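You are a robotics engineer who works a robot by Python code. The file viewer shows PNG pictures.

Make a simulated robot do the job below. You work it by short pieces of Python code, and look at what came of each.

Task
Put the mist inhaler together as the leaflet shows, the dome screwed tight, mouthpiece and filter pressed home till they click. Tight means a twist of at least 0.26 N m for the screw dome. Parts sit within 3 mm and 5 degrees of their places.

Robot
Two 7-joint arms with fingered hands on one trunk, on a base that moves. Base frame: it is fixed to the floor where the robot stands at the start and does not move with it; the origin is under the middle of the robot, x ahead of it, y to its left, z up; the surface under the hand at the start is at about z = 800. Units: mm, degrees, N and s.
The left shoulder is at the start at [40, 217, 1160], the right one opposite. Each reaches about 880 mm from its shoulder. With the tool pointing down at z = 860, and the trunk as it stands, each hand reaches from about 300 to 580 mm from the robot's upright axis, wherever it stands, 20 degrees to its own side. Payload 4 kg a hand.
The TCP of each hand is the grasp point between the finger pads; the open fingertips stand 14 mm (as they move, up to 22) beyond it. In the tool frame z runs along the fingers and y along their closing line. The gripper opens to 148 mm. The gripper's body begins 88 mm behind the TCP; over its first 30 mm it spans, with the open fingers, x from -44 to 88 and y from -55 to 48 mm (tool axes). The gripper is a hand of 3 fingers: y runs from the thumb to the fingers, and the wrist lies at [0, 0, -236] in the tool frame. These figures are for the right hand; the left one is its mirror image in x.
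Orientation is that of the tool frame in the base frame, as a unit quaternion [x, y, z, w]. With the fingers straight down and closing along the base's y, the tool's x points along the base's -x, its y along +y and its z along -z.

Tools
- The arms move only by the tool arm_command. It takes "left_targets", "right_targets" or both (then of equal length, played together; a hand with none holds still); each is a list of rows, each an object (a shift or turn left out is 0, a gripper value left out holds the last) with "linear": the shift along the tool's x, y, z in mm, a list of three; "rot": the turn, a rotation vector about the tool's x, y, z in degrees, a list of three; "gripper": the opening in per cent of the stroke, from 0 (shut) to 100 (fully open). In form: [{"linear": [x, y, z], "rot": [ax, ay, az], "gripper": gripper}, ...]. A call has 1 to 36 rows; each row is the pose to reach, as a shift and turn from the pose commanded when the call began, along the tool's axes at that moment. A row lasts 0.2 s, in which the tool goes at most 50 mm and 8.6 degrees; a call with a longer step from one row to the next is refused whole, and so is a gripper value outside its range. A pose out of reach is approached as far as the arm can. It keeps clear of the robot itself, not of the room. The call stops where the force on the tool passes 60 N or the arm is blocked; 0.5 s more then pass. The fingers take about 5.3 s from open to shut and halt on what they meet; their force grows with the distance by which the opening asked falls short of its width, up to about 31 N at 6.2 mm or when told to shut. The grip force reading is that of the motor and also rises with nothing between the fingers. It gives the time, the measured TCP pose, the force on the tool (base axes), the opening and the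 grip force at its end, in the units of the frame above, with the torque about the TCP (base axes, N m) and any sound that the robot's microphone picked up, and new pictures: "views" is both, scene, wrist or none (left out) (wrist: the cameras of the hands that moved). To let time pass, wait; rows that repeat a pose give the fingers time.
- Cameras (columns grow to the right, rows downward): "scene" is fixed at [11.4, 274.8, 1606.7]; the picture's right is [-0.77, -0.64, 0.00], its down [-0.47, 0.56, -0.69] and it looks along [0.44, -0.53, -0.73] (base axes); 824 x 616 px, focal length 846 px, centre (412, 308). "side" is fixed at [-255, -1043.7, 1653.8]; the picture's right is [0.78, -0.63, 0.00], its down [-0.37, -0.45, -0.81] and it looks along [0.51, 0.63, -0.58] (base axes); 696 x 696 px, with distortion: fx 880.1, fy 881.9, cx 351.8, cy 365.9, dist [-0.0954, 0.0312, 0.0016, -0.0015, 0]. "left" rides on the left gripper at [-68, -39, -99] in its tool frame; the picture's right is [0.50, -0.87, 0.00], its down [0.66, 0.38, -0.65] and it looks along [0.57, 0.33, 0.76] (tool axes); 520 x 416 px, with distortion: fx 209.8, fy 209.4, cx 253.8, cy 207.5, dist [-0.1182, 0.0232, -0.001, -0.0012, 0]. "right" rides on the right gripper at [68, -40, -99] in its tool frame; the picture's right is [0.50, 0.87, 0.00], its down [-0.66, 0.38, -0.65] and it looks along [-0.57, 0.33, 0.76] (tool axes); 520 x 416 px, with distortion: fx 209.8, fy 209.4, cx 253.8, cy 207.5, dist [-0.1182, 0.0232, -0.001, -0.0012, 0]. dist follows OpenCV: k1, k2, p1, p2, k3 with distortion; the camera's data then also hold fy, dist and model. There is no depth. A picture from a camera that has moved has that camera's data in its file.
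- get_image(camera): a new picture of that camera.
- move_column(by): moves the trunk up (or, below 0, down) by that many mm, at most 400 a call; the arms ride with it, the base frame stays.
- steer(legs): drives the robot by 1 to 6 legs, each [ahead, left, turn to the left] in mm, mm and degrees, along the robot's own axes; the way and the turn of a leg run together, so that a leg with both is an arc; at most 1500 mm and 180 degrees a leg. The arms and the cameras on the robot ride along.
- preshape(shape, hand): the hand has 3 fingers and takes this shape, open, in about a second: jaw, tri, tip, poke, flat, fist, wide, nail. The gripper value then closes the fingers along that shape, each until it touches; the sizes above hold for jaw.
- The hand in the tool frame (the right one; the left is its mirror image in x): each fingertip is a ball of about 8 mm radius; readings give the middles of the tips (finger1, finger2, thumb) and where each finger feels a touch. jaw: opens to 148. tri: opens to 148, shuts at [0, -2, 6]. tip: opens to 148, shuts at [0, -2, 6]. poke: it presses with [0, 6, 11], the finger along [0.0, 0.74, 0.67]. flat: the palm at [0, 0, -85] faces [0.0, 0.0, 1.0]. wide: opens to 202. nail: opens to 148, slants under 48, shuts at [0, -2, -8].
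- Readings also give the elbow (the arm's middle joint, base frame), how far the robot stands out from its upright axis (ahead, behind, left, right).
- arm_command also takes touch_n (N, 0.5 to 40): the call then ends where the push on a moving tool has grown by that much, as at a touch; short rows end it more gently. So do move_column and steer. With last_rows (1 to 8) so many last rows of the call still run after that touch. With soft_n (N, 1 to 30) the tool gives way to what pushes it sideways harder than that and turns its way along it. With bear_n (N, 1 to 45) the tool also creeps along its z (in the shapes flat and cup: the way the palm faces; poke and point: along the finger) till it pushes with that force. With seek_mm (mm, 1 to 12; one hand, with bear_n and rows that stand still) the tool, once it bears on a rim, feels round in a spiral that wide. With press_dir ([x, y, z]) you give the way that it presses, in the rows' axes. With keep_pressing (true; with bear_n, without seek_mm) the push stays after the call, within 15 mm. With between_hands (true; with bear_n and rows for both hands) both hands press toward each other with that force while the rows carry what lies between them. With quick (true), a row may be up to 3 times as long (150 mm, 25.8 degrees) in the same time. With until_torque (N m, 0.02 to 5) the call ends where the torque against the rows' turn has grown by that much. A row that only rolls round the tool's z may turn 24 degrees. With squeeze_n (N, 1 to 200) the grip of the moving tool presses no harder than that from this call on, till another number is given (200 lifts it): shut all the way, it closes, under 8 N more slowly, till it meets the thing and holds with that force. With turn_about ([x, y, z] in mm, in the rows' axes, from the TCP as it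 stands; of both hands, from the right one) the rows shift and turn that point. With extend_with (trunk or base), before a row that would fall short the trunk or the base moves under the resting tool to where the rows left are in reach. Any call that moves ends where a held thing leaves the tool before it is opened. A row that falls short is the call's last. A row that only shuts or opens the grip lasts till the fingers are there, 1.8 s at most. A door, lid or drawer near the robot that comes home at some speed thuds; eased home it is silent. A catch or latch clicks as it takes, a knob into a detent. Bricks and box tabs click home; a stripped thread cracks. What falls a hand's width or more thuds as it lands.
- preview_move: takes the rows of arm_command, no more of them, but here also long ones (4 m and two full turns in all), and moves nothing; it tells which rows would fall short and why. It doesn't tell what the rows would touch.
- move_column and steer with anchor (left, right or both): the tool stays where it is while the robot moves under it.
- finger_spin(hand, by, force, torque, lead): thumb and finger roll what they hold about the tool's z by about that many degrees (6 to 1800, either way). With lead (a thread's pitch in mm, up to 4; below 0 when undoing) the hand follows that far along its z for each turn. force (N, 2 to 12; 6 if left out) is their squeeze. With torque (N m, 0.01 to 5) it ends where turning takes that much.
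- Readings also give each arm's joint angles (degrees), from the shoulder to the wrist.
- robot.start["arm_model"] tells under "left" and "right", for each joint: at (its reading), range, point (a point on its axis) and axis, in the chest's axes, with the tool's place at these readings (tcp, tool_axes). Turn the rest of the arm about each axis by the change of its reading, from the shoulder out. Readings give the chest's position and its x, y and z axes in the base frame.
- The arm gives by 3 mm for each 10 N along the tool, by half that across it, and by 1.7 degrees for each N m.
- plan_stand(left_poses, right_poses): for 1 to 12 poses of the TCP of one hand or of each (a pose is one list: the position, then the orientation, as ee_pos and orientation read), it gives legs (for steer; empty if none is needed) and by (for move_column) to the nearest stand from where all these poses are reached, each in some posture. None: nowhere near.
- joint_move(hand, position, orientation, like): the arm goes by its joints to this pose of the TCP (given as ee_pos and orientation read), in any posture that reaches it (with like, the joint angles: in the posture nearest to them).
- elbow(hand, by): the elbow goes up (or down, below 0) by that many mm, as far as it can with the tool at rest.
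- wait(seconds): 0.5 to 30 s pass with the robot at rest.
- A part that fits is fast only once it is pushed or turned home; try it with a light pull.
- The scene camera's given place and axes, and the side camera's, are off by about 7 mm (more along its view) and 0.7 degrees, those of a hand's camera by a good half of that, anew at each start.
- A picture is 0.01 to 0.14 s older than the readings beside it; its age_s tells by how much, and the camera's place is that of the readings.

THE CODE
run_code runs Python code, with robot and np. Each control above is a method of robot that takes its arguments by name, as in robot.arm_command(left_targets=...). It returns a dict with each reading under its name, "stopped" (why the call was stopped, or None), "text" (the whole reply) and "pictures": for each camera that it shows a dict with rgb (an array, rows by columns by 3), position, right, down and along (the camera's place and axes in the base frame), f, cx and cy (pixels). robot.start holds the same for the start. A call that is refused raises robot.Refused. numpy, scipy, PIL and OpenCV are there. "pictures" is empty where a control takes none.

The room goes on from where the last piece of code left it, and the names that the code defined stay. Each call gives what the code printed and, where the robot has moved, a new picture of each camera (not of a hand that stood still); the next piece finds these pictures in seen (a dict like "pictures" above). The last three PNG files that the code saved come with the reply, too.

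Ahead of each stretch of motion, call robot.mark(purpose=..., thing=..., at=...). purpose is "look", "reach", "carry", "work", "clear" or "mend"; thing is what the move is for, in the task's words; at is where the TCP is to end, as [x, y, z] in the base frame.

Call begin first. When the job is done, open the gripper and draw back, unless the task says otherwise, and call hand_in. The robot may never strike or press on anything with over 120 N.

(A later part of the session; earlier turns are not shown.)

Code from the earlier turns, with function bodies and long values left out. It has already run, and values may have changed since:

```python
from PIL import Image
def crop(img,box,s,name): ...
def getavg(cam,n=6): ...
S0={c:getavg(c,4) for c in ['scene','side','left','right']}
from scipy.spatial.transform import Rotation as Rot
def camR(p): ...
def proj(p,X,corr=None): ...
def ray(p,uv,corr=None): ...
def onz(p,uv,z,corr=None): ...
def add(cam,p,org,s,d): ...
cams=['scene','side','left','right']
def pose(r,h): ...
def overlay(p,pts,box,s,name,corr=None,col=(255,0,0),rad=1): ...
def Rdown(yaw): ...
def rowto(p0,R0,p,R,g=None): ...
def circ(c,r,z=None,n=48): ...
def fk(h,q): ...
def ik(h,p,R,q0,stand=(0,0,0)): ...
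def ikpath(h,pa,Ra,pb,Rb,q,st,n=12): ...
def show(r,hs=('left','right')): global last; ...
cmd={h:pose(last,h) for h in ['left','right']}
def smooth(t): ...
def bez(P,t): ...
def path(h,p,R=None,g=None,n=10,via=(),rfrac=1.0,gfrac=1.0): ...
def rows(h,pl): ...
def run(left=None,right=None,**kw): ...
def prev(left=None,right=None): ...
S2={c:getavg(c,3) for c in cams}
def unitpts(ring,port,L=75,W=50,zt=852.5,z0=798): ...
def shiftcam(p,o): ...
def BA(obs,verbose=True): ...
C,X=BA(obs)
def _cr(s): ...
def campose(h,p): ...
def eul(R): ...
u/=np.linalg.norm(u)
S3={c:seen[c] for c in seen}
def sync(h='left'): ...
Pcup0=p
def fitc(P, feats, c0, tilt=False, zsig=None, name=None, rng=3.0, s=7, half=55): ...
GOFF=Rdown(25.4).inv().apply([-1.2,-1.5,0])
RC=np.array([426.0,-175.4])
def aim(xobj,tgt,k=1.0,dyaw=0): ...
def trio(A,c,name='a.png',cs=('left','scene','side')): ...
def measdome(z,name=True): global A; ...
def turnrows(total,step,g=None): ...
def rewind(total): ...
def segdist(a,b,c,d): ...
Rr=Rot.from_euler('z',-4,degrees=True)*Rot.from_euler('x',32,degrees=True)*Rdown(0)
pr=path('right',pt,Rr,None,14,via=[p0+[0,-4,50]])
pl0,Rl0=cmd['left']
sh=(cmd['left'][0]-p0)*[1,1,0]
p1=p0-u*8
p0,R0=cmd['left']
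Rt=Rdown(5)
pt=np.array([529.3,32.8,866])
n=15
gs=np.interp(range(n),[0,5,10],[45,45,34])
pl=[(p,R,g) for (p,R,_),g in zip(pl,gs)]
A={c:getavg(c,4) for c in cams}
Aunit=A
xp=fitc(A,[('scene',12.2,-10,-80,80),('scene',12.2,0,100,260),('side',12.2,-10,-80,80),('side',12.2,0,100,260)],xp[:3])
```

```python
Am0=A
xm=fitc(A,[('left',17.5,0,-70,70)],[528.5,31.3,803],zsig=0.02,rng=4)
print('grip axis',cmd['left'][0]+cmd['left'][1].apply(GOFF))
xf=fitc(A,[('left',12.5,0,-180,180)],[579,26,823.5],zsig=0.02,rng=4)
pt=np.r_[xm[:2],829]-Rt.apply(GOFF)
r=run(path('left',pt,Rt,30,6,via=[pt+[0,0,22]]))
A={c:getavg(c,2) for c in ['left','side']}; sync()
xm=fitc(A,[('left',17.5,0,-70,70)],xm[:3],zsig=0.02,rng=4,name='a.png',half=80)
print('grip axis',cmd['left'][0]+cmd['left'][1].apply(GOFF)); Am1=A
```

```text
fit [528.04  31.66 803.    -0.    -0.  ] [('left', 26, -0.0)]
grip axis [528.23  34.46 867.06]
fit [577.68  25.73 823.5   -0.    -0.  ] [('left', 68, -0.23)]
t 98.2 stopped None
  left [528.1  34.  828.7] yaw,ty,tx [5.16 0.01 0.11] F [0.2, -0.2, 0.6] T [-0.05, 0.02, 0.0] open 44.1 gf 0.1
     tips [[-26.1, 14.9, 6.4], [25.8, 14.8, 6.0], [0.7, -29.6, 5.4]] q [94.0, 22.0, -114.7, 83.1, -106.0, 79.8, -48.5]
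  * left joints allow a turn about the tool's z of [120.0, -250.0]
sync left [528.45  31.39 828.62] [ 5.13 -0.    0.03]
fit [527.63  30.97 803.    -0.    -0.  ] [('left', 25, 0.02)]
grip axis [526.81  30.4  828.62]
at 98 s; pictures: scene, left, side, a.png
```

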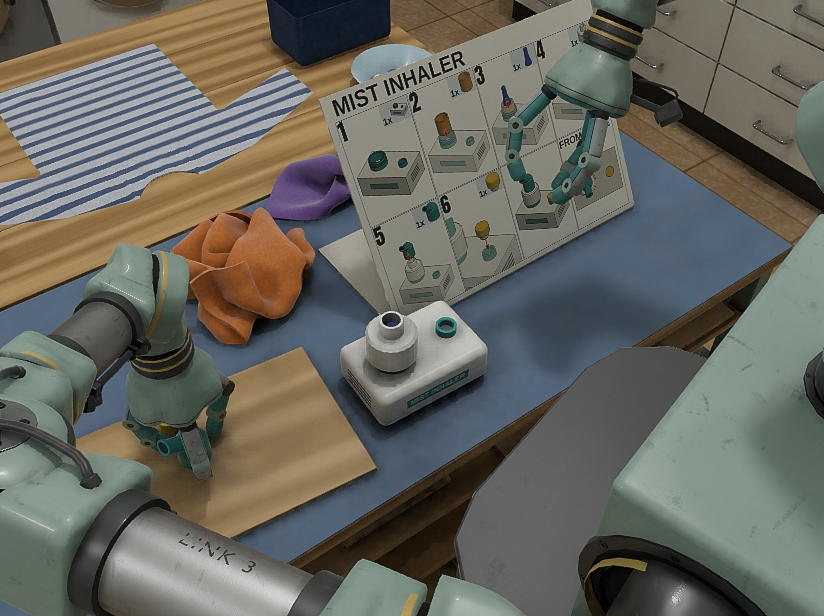

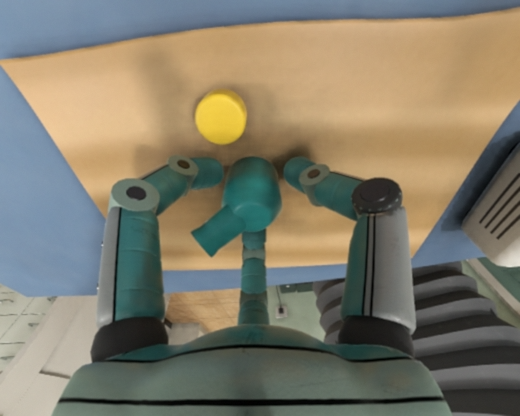

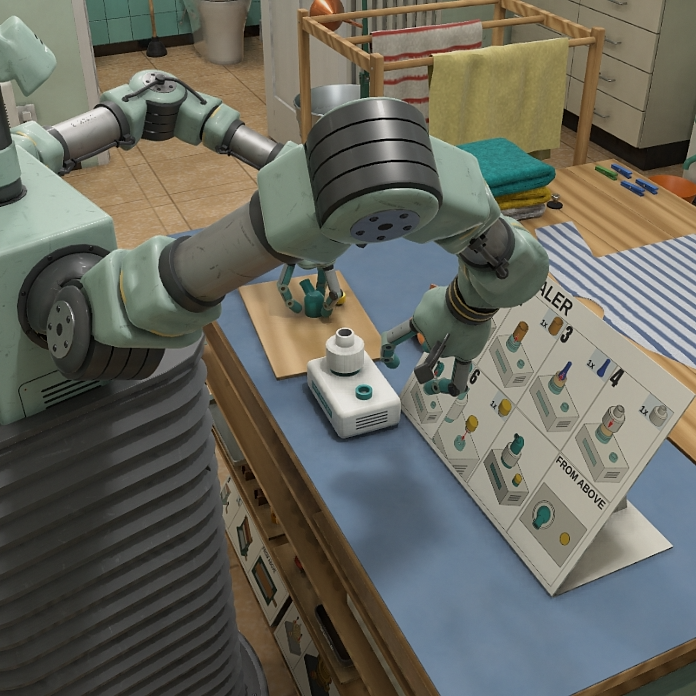

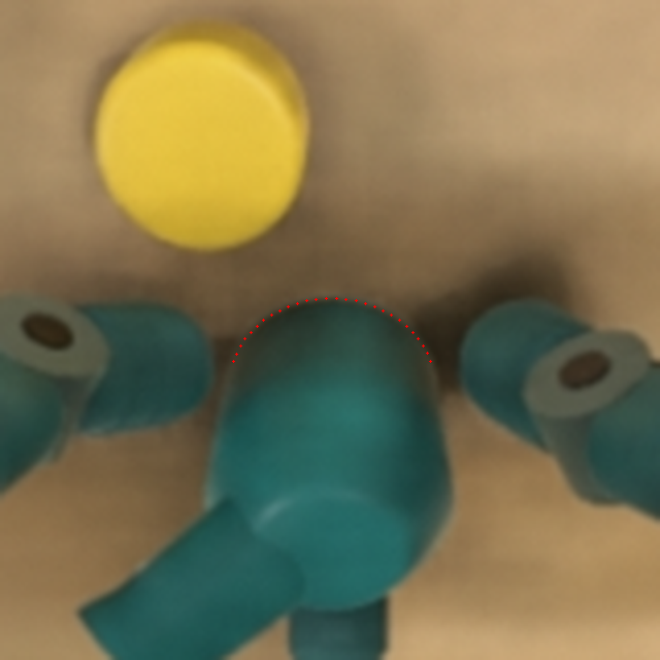

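```python
p0,R0=cmd['left']; p1=p0+[0.6,0.5,0]
r=run([(p1,R0,0),(p1,R0,0)],squeeze_n=200)
A={c:getavg(c,3) for c in ['left','side']}; sync(); Am2=A
def pair(ims,box,s,name):
    Image.fromarray(np.hstack([np.array(Image.fromarray(i['rgb']).crop(box).resize(((box[2]-box[0])*s,(box[3]-box[1])*s),Image.LANCZOS)) for i in ims])).save(name)
pair([Am1['left'],Am2['left']],(180,145,300,270),8,'a.png')
```

```text
t 99.6 stopped None
  left [529.6  33.4 829.5] yaw,ty,tx [5.16 0.01 0.11] F [-0.3, -0.1, 0.8] T [0.01, -0.02, 0.04] open 31.6 gf 31.0
     tips [[-20.1, 10.5, 5.2], [18.7, 12.1, 5.4], [0.3, -20.9, 4.8]] q [94.0, 22.0, -114.7, 82.8, -105.9, 79.8, -48.8]
  * left_touch [[-15.4, 9.1, 4.1], [14.4, 10.5, 4.8], [-0.2, -15.2, 5.8]]
  * left joints allow a turn about the tool's z of [120.0, -250.0]
sync left [529.35  33.5  829.02] [ 5.08 -0.04  0.12]
at 100 s; pictures: scene, left, side, a.png
```

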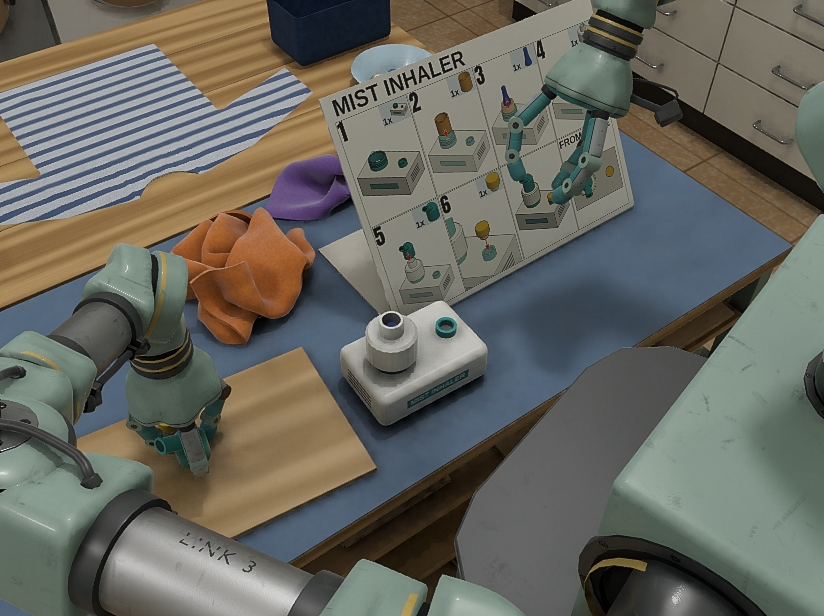

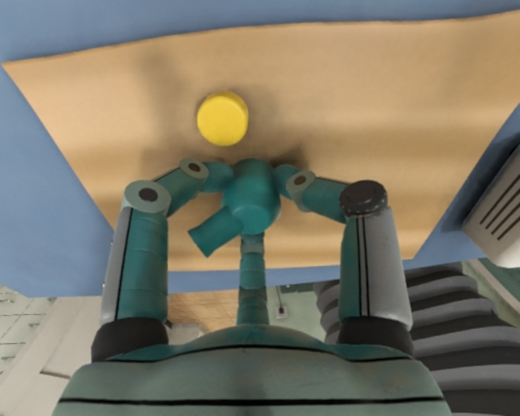

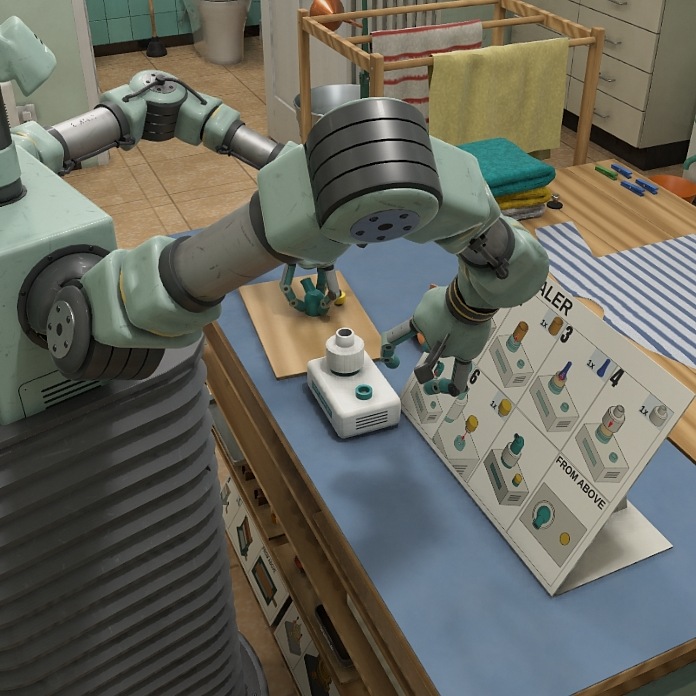

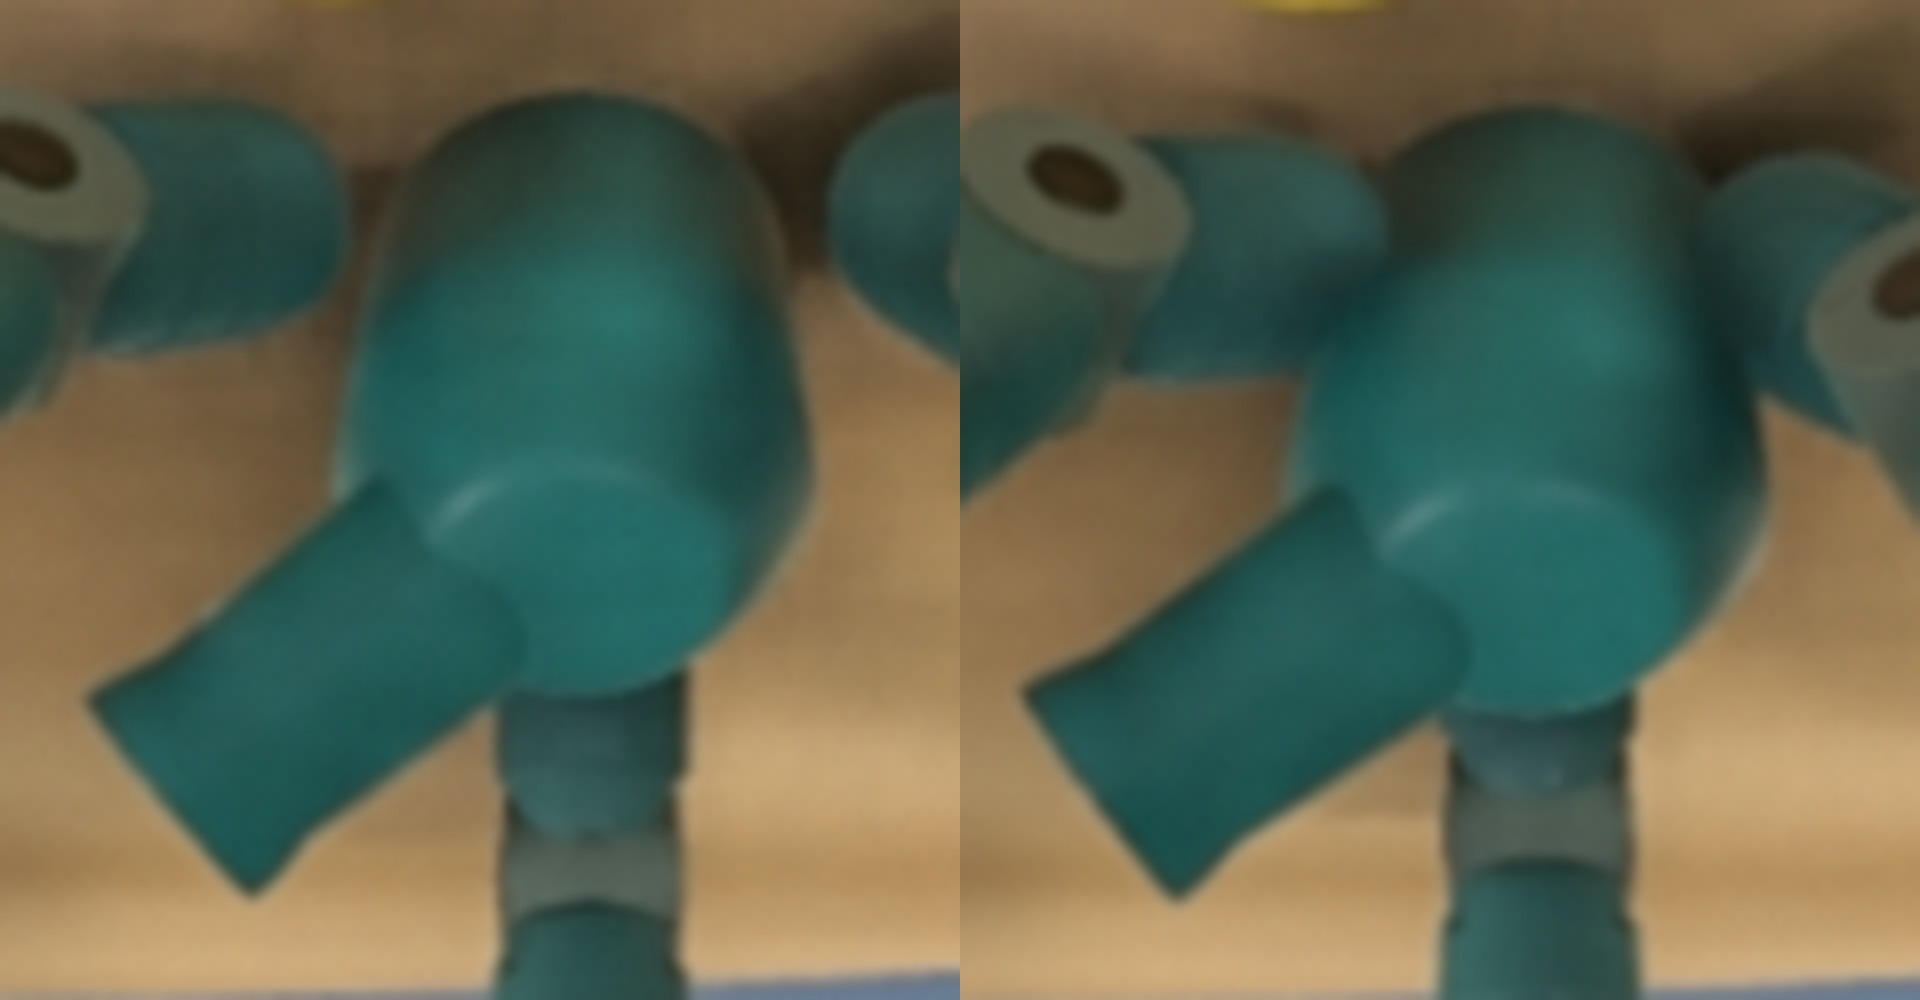

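```python
def spouthead(P_,c1,c2,org,s,z,far):
    q=onz(P_,np.array(org)+np.array([c1,c2])/s,z,C['left']); d=q[1]-q[0]
    h1=np.degrees(np.arctan2(d[1],d[0]))-90
    t=onz(P_,np.array(org)+np.array([far])/s,z-9.6,C['left'])[0]; m=q.mean(0)-t
    print('heading by edge',h1%360,'by centre',np.degrees(np.arctan2(m[1],m[0]))%360,'width',np.linalg.norm(d),'len',np.linalg.norm(m[:2]))
spouthead(Am1['left'],(83,700),(252,901),(180,145),8,853.2,(575,578))
spouthead(Am2['left'],(58,690),(217,906),(180,145),8,853.7,(567,598))
RC2=np.array([426.65,-183.85]); u2=np.r_[xp[:2]-RC2,0]; u2/=np.linalg.norm(u2); front=np.degrees(np.arctan2(u2[1],u2[0]))-90+360; print('front',front)
crop(Aunit['scene']['rgb'],(330,290,500,435),8,'b.png')
crop(Aunit['side']['rgb'],(295,320,415,445),9,'c.png')
```

```text
heading by edge 85.45064319763202 by centre 90.16716277216926 width 23.83236258899695 len 31.73423120633817
heading by edge 81.33275967509798 by centre 85.71285217035494 width 24.9734819306416 len 32.352225375025775
front 163.02847199090934
at 100 s; pictures: b.png, c.png
```

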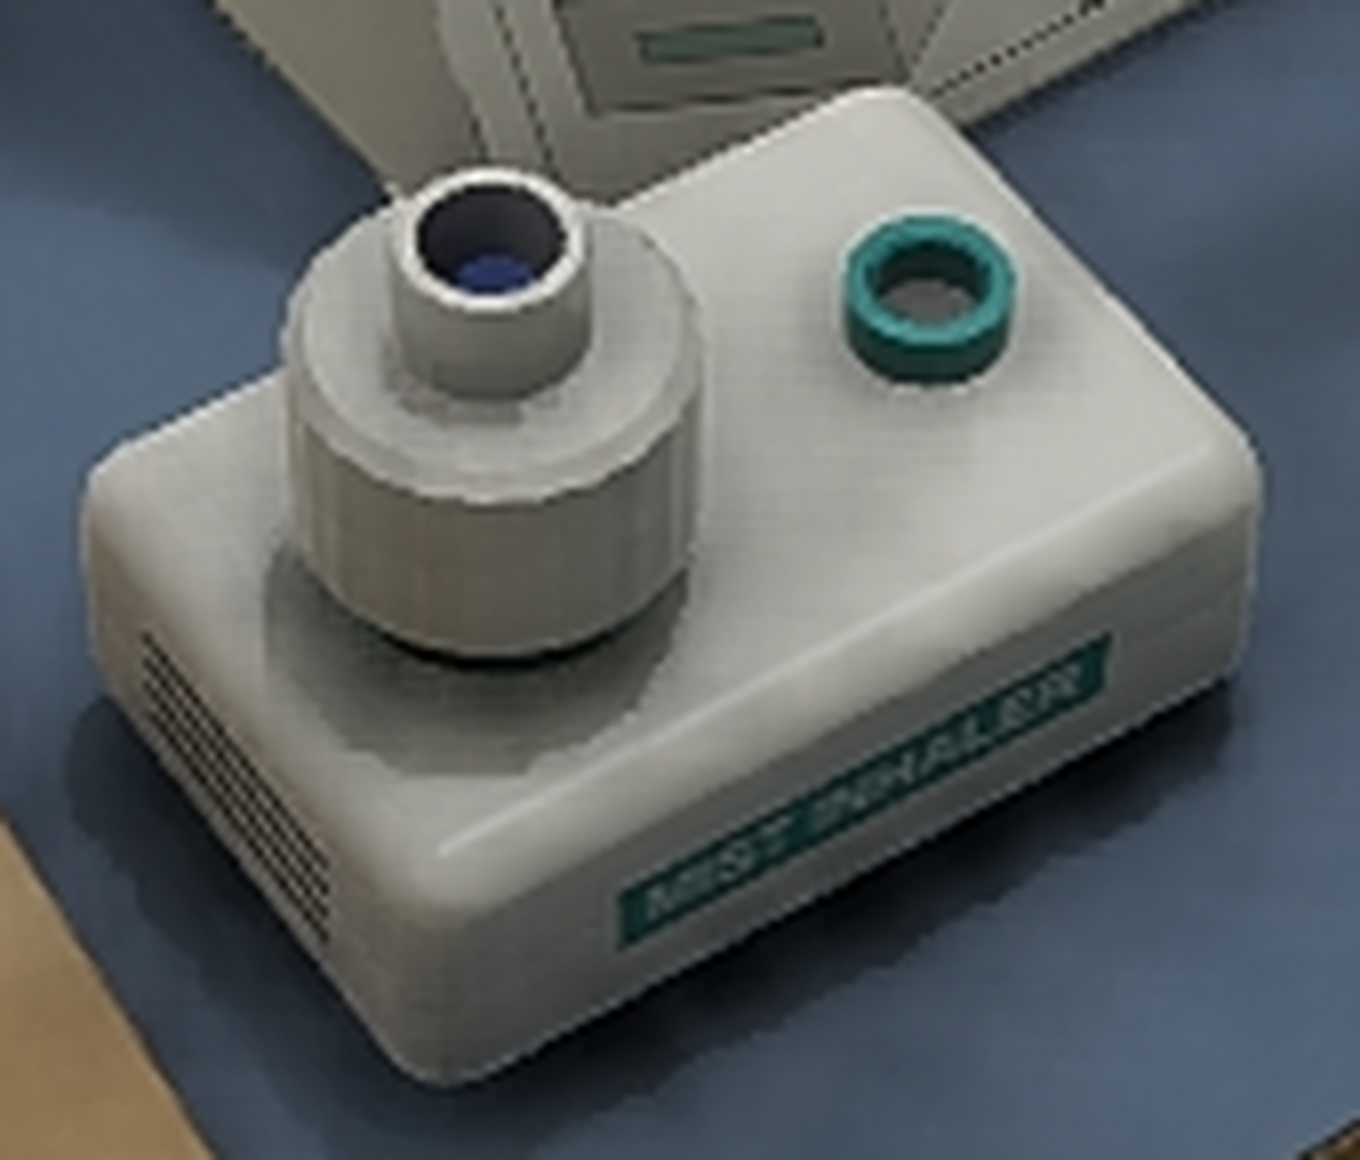

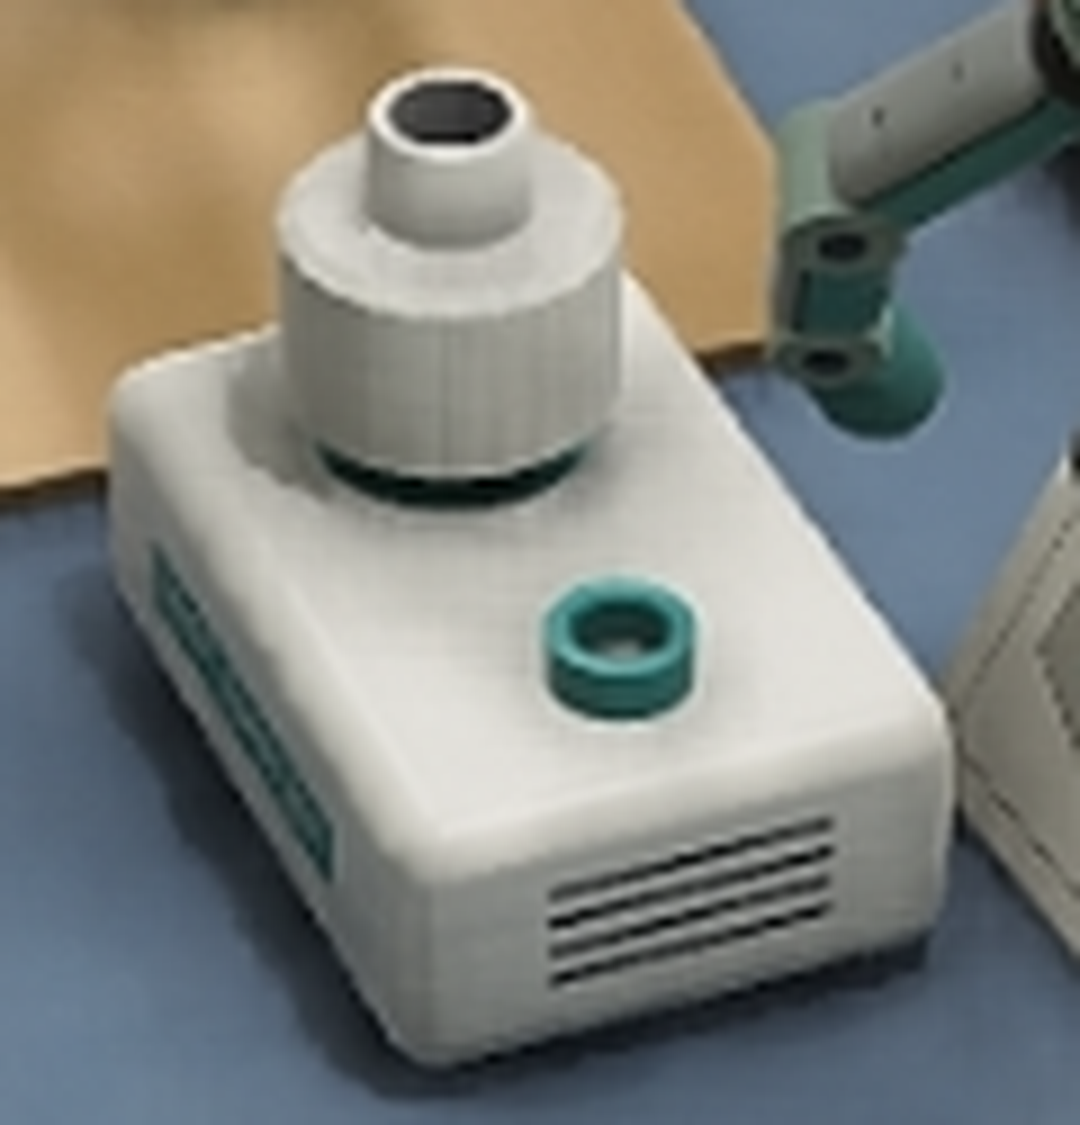

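```python
for cam,org,s,pp,z in (('scene',(330,290),8,[(619,899),(1113,632)],833),('scene',(330,290),8,[(440,852),(1205,447)],849),('side',(295,320),9,[(153,540),(334,828)],833)):
    q=onz(Aunit[cam],np.array(org)+np.array(pp)/s,z,C[cam]); d=q[1]-q[0]; print(np.degrees(np.arctan2(d[1],d[0]))+270)
p0,R0=cmd['left']; Rt=Rdown(85)
pt=np.r_[RC2+[0.6,1.4],950]
pl=path('left',pt,Rt,None,18,via=[p0+[0,0,110],p0+[0,0,160],pt+[0,0,65],pt+[0,0,35]])
print(np.array([np.r_[p,eul(R)[0]] for p,R,g in pl]).round())
robot.mark(purpose='carry',thing='mouthpiece',at=list(pt-[0,0,25]))
if prev(pl): r=run(pl)
A={c:getavg(c,4) for c in cams}; sync()
trio(A,np.r_[RC2,935]); pair([Am2['left'],A['left']],(180,125,300,270),7,'b.png')
```

```text
163.55114268906783
163.4695983105059
163.42644917249976
[[ 529.   34.  834.    6.]
 [ 529.   33.  847.    8.]
 [ 529.   33.  867.   11.]
 [ 528.   30.  890.   15.]
 [ 524.   23.  913.   20.]
 [ 518.    9.  936.   26.]
 [ 508.  -13.  956.   32.]
 [ 494.  -41.  972.   38.]
 [ 478.  -74.  982.   45.]
 [ 463. -107.  988.   52.]
 [ 449. -136.  988.   58.]
 [ 439. -158.  985.   64.]
 [ 432. -172.  978.   70.]
 [ 429. -179.  970.   75.]
 [ 428. -182.  962.   79.]
 [ 427. -182.  956.   82.]
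 [ 427. -182.  952.   84.]
 [ 427. -182.  950.   85.]]
every row is in reach
left fingertips at the last pose, as now bent (base frame): [[418.0, -162.0, 945.0], [413.0, -199.0, 946.0], [448.0, -184.0, 945.0]]
t 103.5 stopped None
  left [ 426.1 -183.   951.3] yaw,ty,tx [84.57  0.49  0.02] F [1.1, -0.3, -0.5] T [0.0, -0.04, 0.01] open 31.7 gf 30.8
     tips [[-20.3, 10.9, 4.0], [18.8, 11.0, 4.7], [0.3, -20.9, 4.8]] q [102.6, -1.0, -101.1, 87.0, -105.1, 95.1, 51.6]
  * left_touch [[-16.0, 9.1, 5.4], [15.3, 10.4, 4.4], [0.2, -16.4, 5.4]]
  * left joints allow a turn about the tool's z of [220.0, -150.0]
sync left [ 426.66 -183.37  949.96] [84.51  0.4  -0.03]
at 104 s; pictures: scene, left, side, a.png, b.png
```

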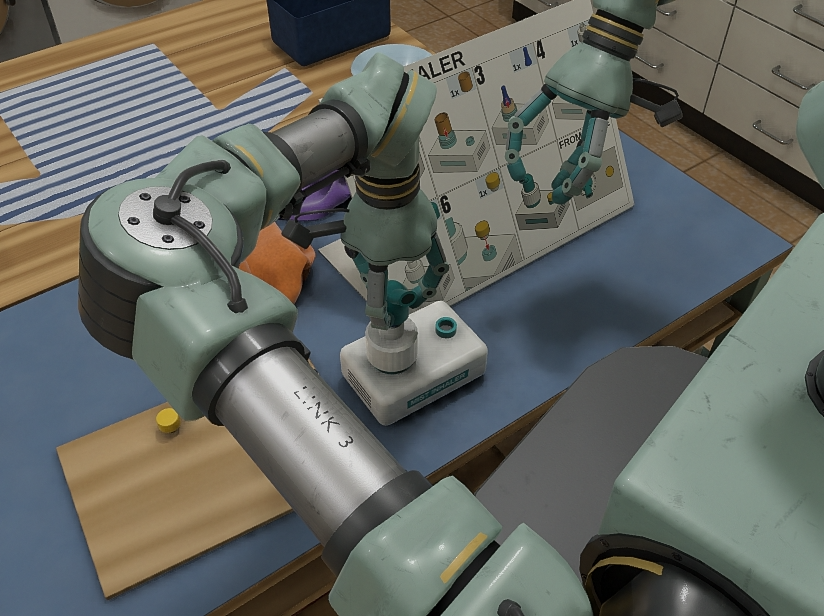

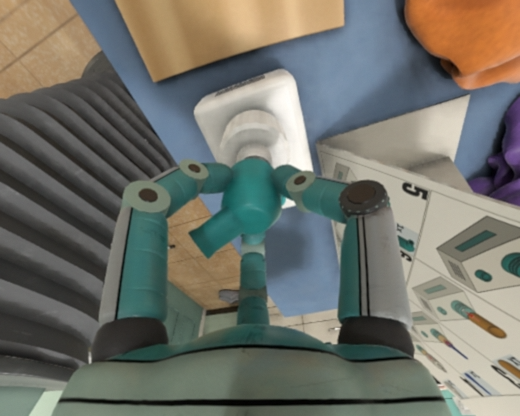

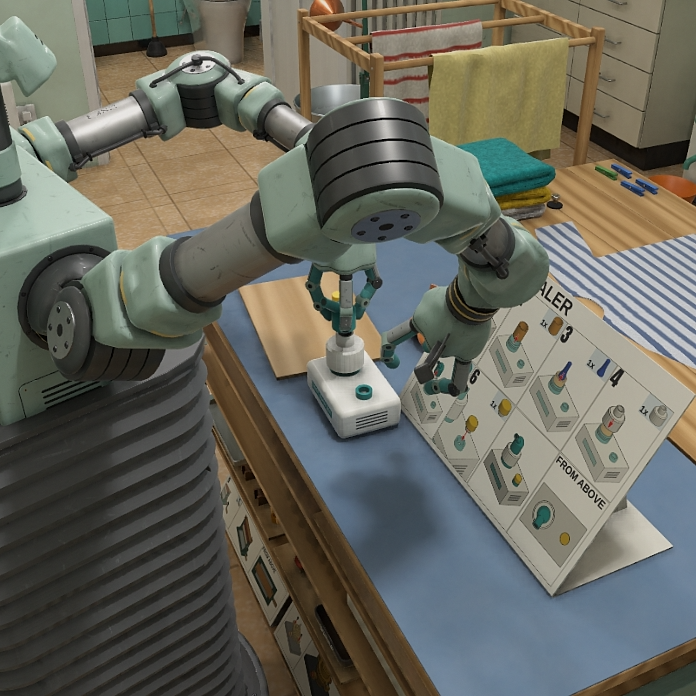

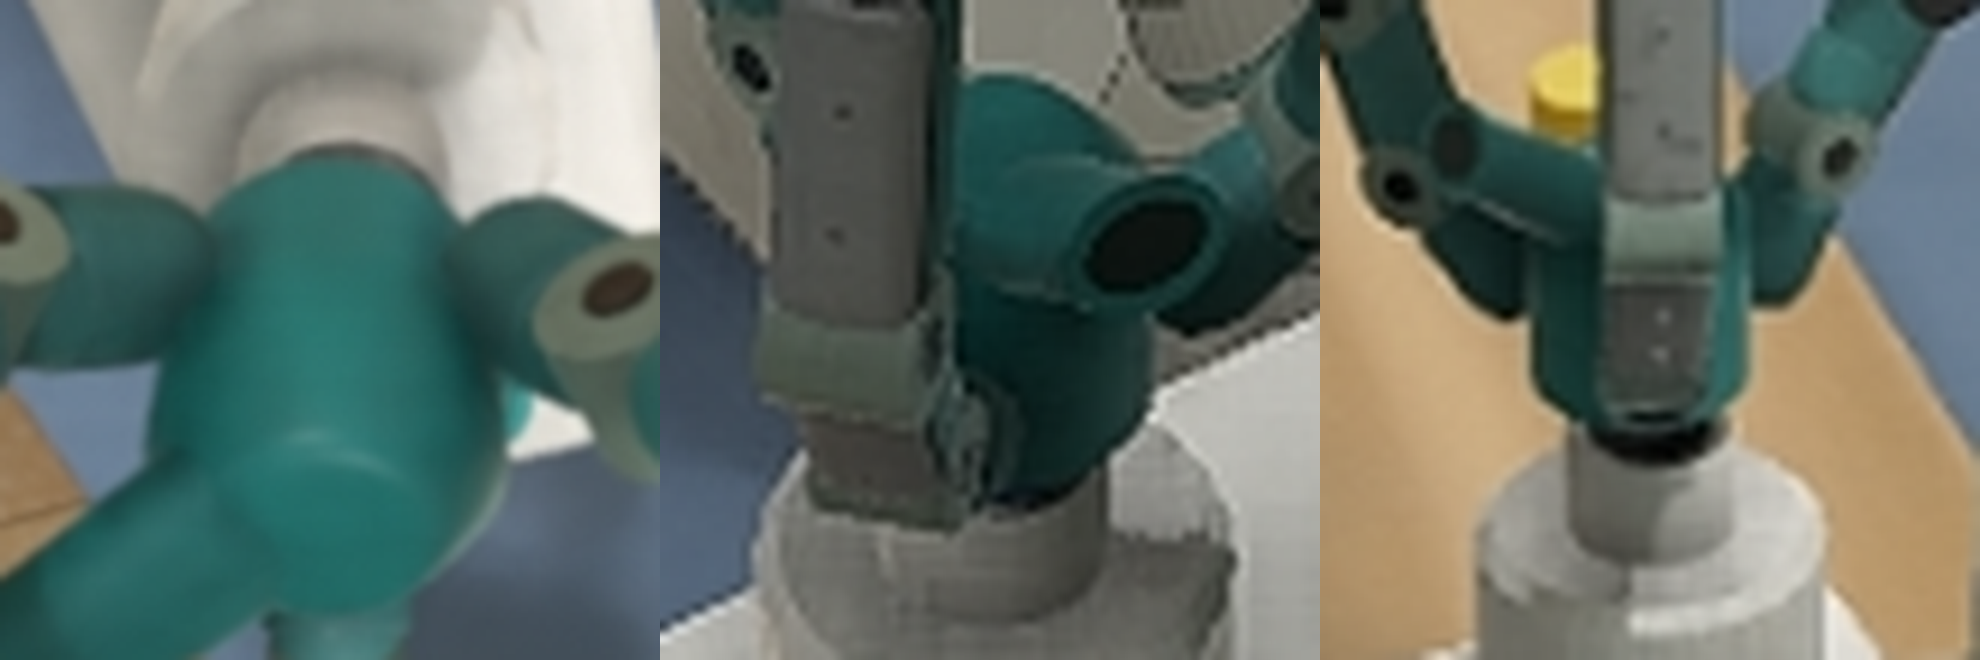

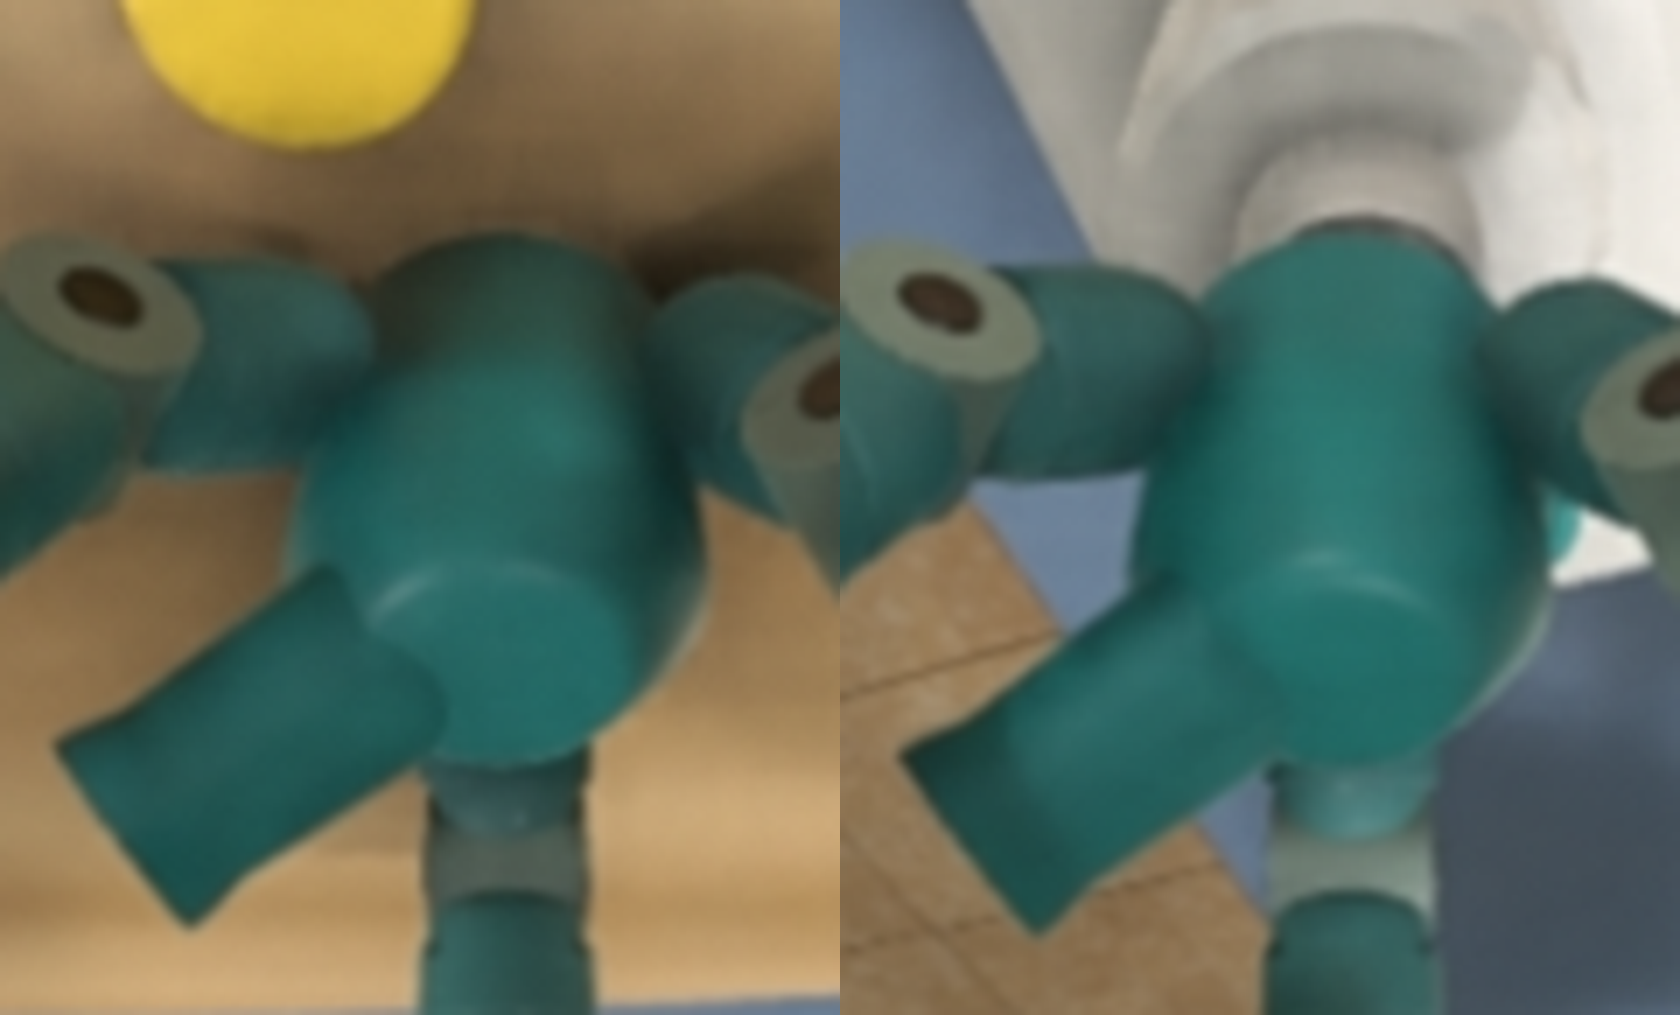

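```python
Am3=A
xm=fitc(A,[('scene',17.3,0,30,85),('side',17.3,0,-85,-35),('side',17.3,0,55,85),('scene',10.5,40.3,130,190)],[424.6,-183.4,924.5],name='a.png',zsig=0.5,rng=2.5)
xl=fitc(A,[('left',17.3,0,-55,55),('left',11,40.2,130,215)],np.r_[427,-185,xm[2]],name='b.png',zsig=0.02,tilt=True,rng=4,half=70)
xcl=fitc(A,[('left',13.3,0,-40,60)],[429,-185.5,915.3],zsig=0.02,rng=2,name='c.png')
print(np.r_[RC2,0]-xm[:3], xcl-xl)
def tri(views):
    M=np.zeros((3,3)); b=np.zeros(3)
    for P_,cam,uv in views:
        o,d=ray(P_,[uv],C[cam]); d=d[0]/np.linalg.norm(d[0]); N=np.eye(3)-np.outer(d,d); M+=N; b+=N@o
    return np.linalg.solve(M,b)
def fromtrio(A,c,k,i,xy):
    m=proj(A[k],c,C[k])[0].round(); hh=55 if k in('left','right') else 36
    return m-hh+(np.array(xy)-[660*i,0])*2*hh/660
c=np.r_[RC2,935]
sp=tri([(A['scene'],'scene',fromtrio(A,c,'scene',1,(1146,244))),(A['side'],'side',fromtrio(A,c,'side',2,(1456,147)))])
d=sp-xm[:3]; print(sp,d,np.degrees(np.arctan2(d[1],d[0])),np.linalg.norm(d[:2]))
```

```text
fit [ 425.83 -186.28  924.55    0.      0.  ] [('scene', 11, 0.05), ('side', 10, -0.13), ('scene', 12, 0.09)]
fit [ 428.71 -184.43  924.55    4.61  -11.15] [('left', 13, -0.08), ('left', 10, 0.06)]
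fit [ 427.95 -184.9   915.3     0.      0.  ] [('left', 19, 0.01)]
[   0.82    2.43 -924.55] [-0.76 -0.47 -9.25 -4.61 11.15]
[ 394.89 -175.03  977.65] [-30.94  11.25  53.1 ] 160.0097391783118 32.92008789569112
at 104 s; pictures: a.png, b.png, c.png
```

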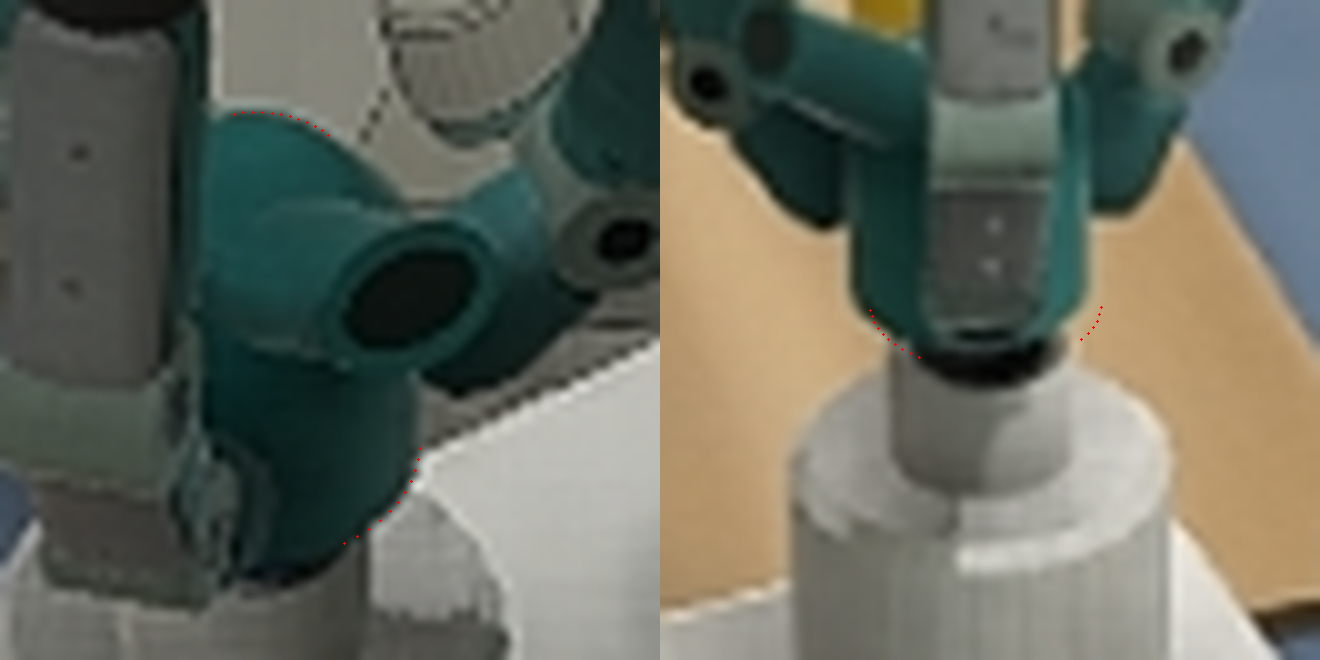

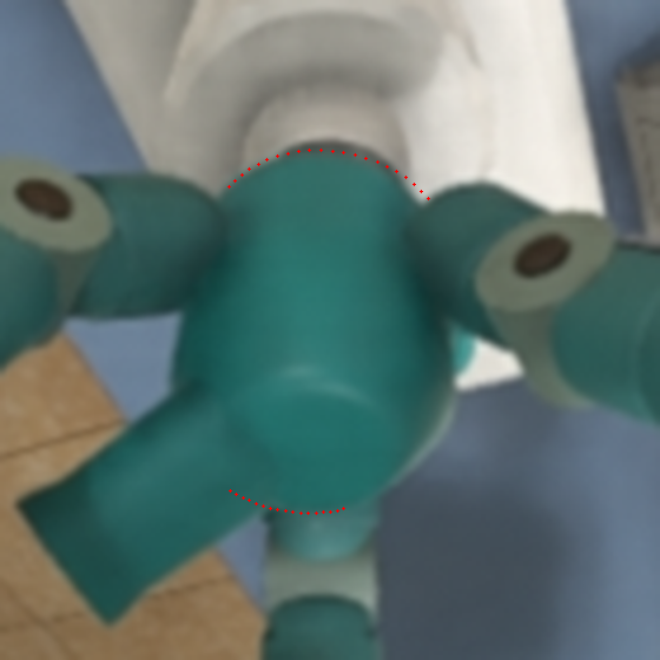

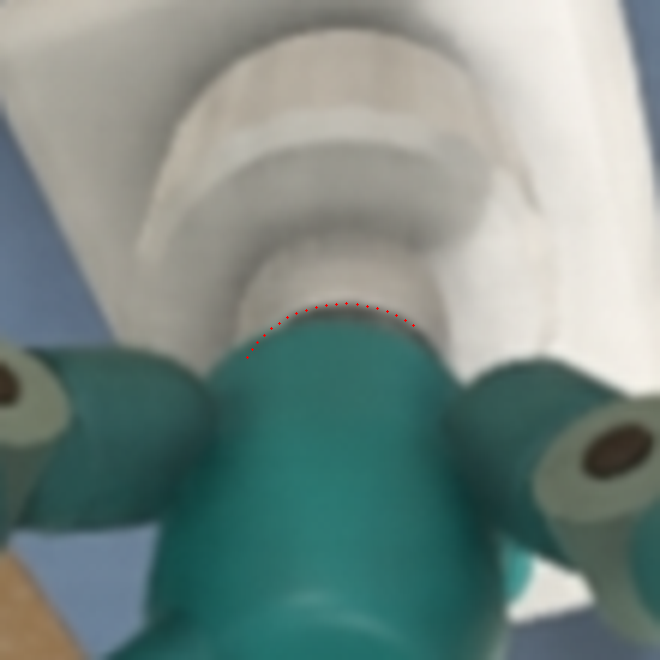

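```python
f=[('scene',17.3,0,30,88),('side',17.3,0,-88,-35),('side',17.3,0,55,88)]
x0=fitc(S0,[('scene',17.3,0,35,88),('scene',17.3,0,-70,-10),('side',17.3,0,-88,88)],[528.5,31.3,803.5])
sp0=tri([(S0['scene'],'scene',np.array([130,320])+np.array([197,765])/6),(S2['left'],'left',np.array([200,0])+np.array([133,381])/5)]); d=sp0-x0[:3]; print(d,np.degrees(np.arctan2(d[1],d[0])))
xm=fitc(A,f,[424.5,-183.3,926.5],name='a.png',rng=2)
d=sp-xm[:3]; print(d,np.degrees(np.arctan2(d[1],d[0])),np.linalg.norm(d[:2]))
xl=fitc(A,[('left',17.3,0,-55,55)],np.r_[426,-185,xm[2]],name='b.png',zsig=0.02,rng=2,half=50)
print(np.r_[RC2,0]-xm[:3], xcl-xl)
```

```text
fit [528.49  32.5  802.19  -0.     0.  ] [('scene', 10, 0.19), ('scene', 11, 0.29), ('side', 35, -0.1)]
[ 2.47 30.66 50.43] 85.4008519376202
fit [ 424.15 -184.18  927.16   -0.      0.  ] [('scene', 10, 0.01), ('side', 10, 0.06), ('side', 6, 0.11)]
[-29.25   9.15  50.49] 162.6286147394337 30.652629962146666
fit [ 427.03 -184.03  927.16    0.      0.  ] [('left', 12, -0.04)]
[   2.5     0.33 -927.16] [  0.92  -0.87 -11.86   0.    -0.  ]
at 104 s; pictures: a.png, b.png
```

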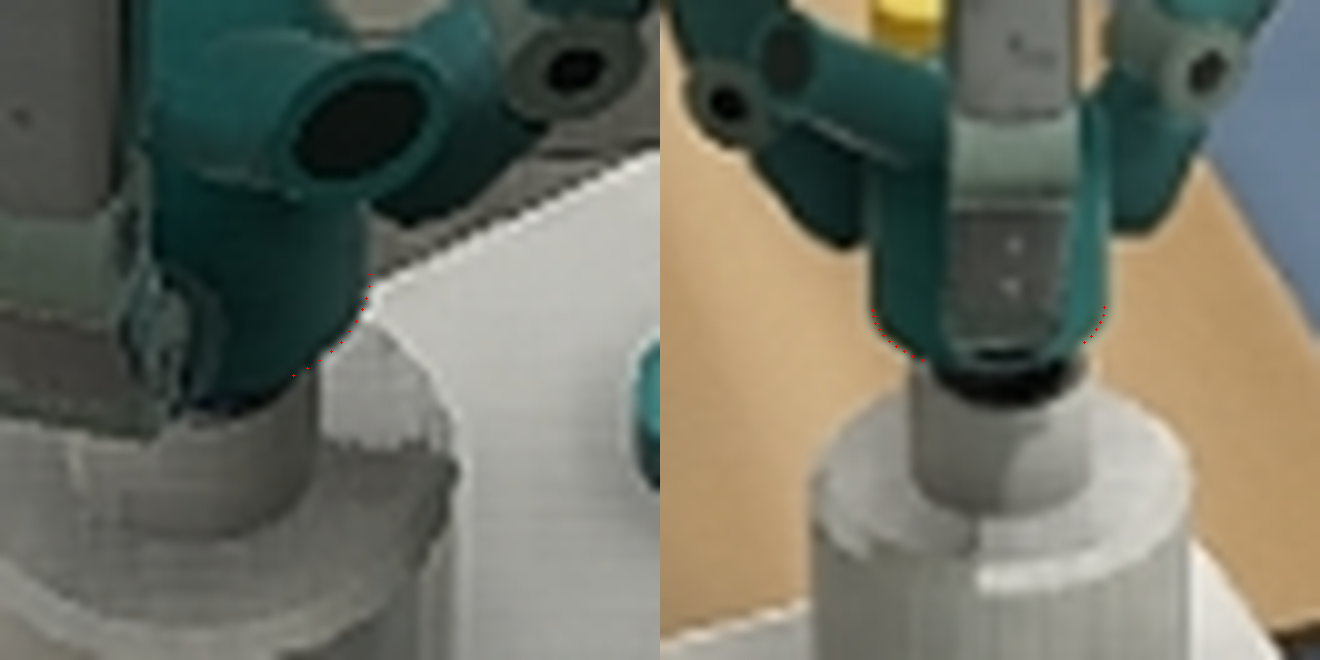

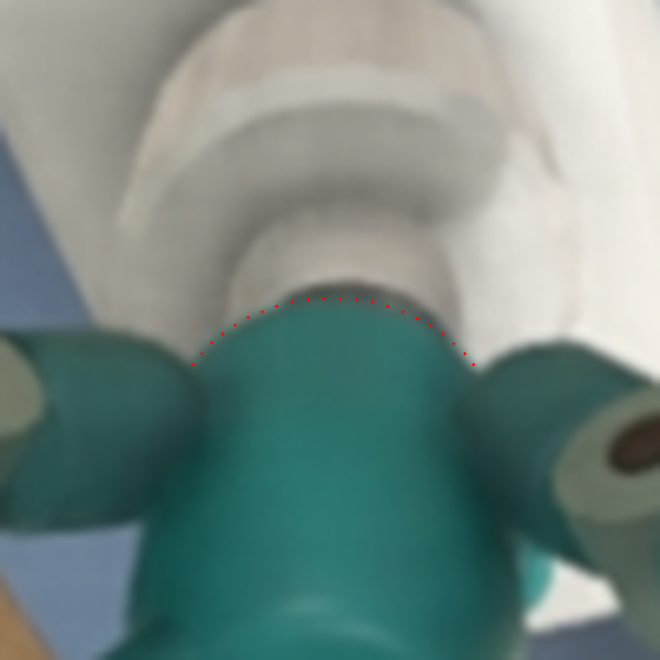

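```python
p0,R0=cmd['left']; pt=p0+[2.2,0.1,-8]
r=run(path('left',pt,Rdown(85.3),None,4,via=[pt+[0,0,5]]))
A={c:getavg(c,4) for c in cams}; sync()
xm=fitc(A,f,np.r_[RC2,919],name='a.png',rng=2)
print(np.r_[RC2,0]-xm[:3]); trio(A,np.r_[RC2,925],'b.png')
```

```text
t 104.6 stopped None
  left [ 429.2 -182.7  943.5] yaw,ty,tx [85.54 -0.25  0.07] F [0.1, 0.3, -0.3] T [-0.04, -0.01, 0.01] open 31.7 gf 30.9
     tips [[-20.3, 10.9, 4.0], [18.8, 11.0, 4.7], [0.3, -20.9, 4.8]] q [101.9, -1.1, -101.6, 87.0, -106.0, 94.4, 53.1]
  * left_touch [[-15.9, 8.4, 5.6], [15.0, 10.1, 5.1], [-0.1, -16.1, 5.1]]
  * left joints allow a turn about the tool's z of [220.0, -150.0]
sync left [ 428.23 -183.11  942.93] [85.64 -0.06  0.11]
fit [ 426.81 -183.92  919.41    0.     -0.  ] [('scene', 11, -0.08), ('side', 10, 0.12), ('side', 6, -0.0)]
[  -0.16    0.07 -919.41]
at 105 s; pictures: scene, left, side, a.png, b.png
```

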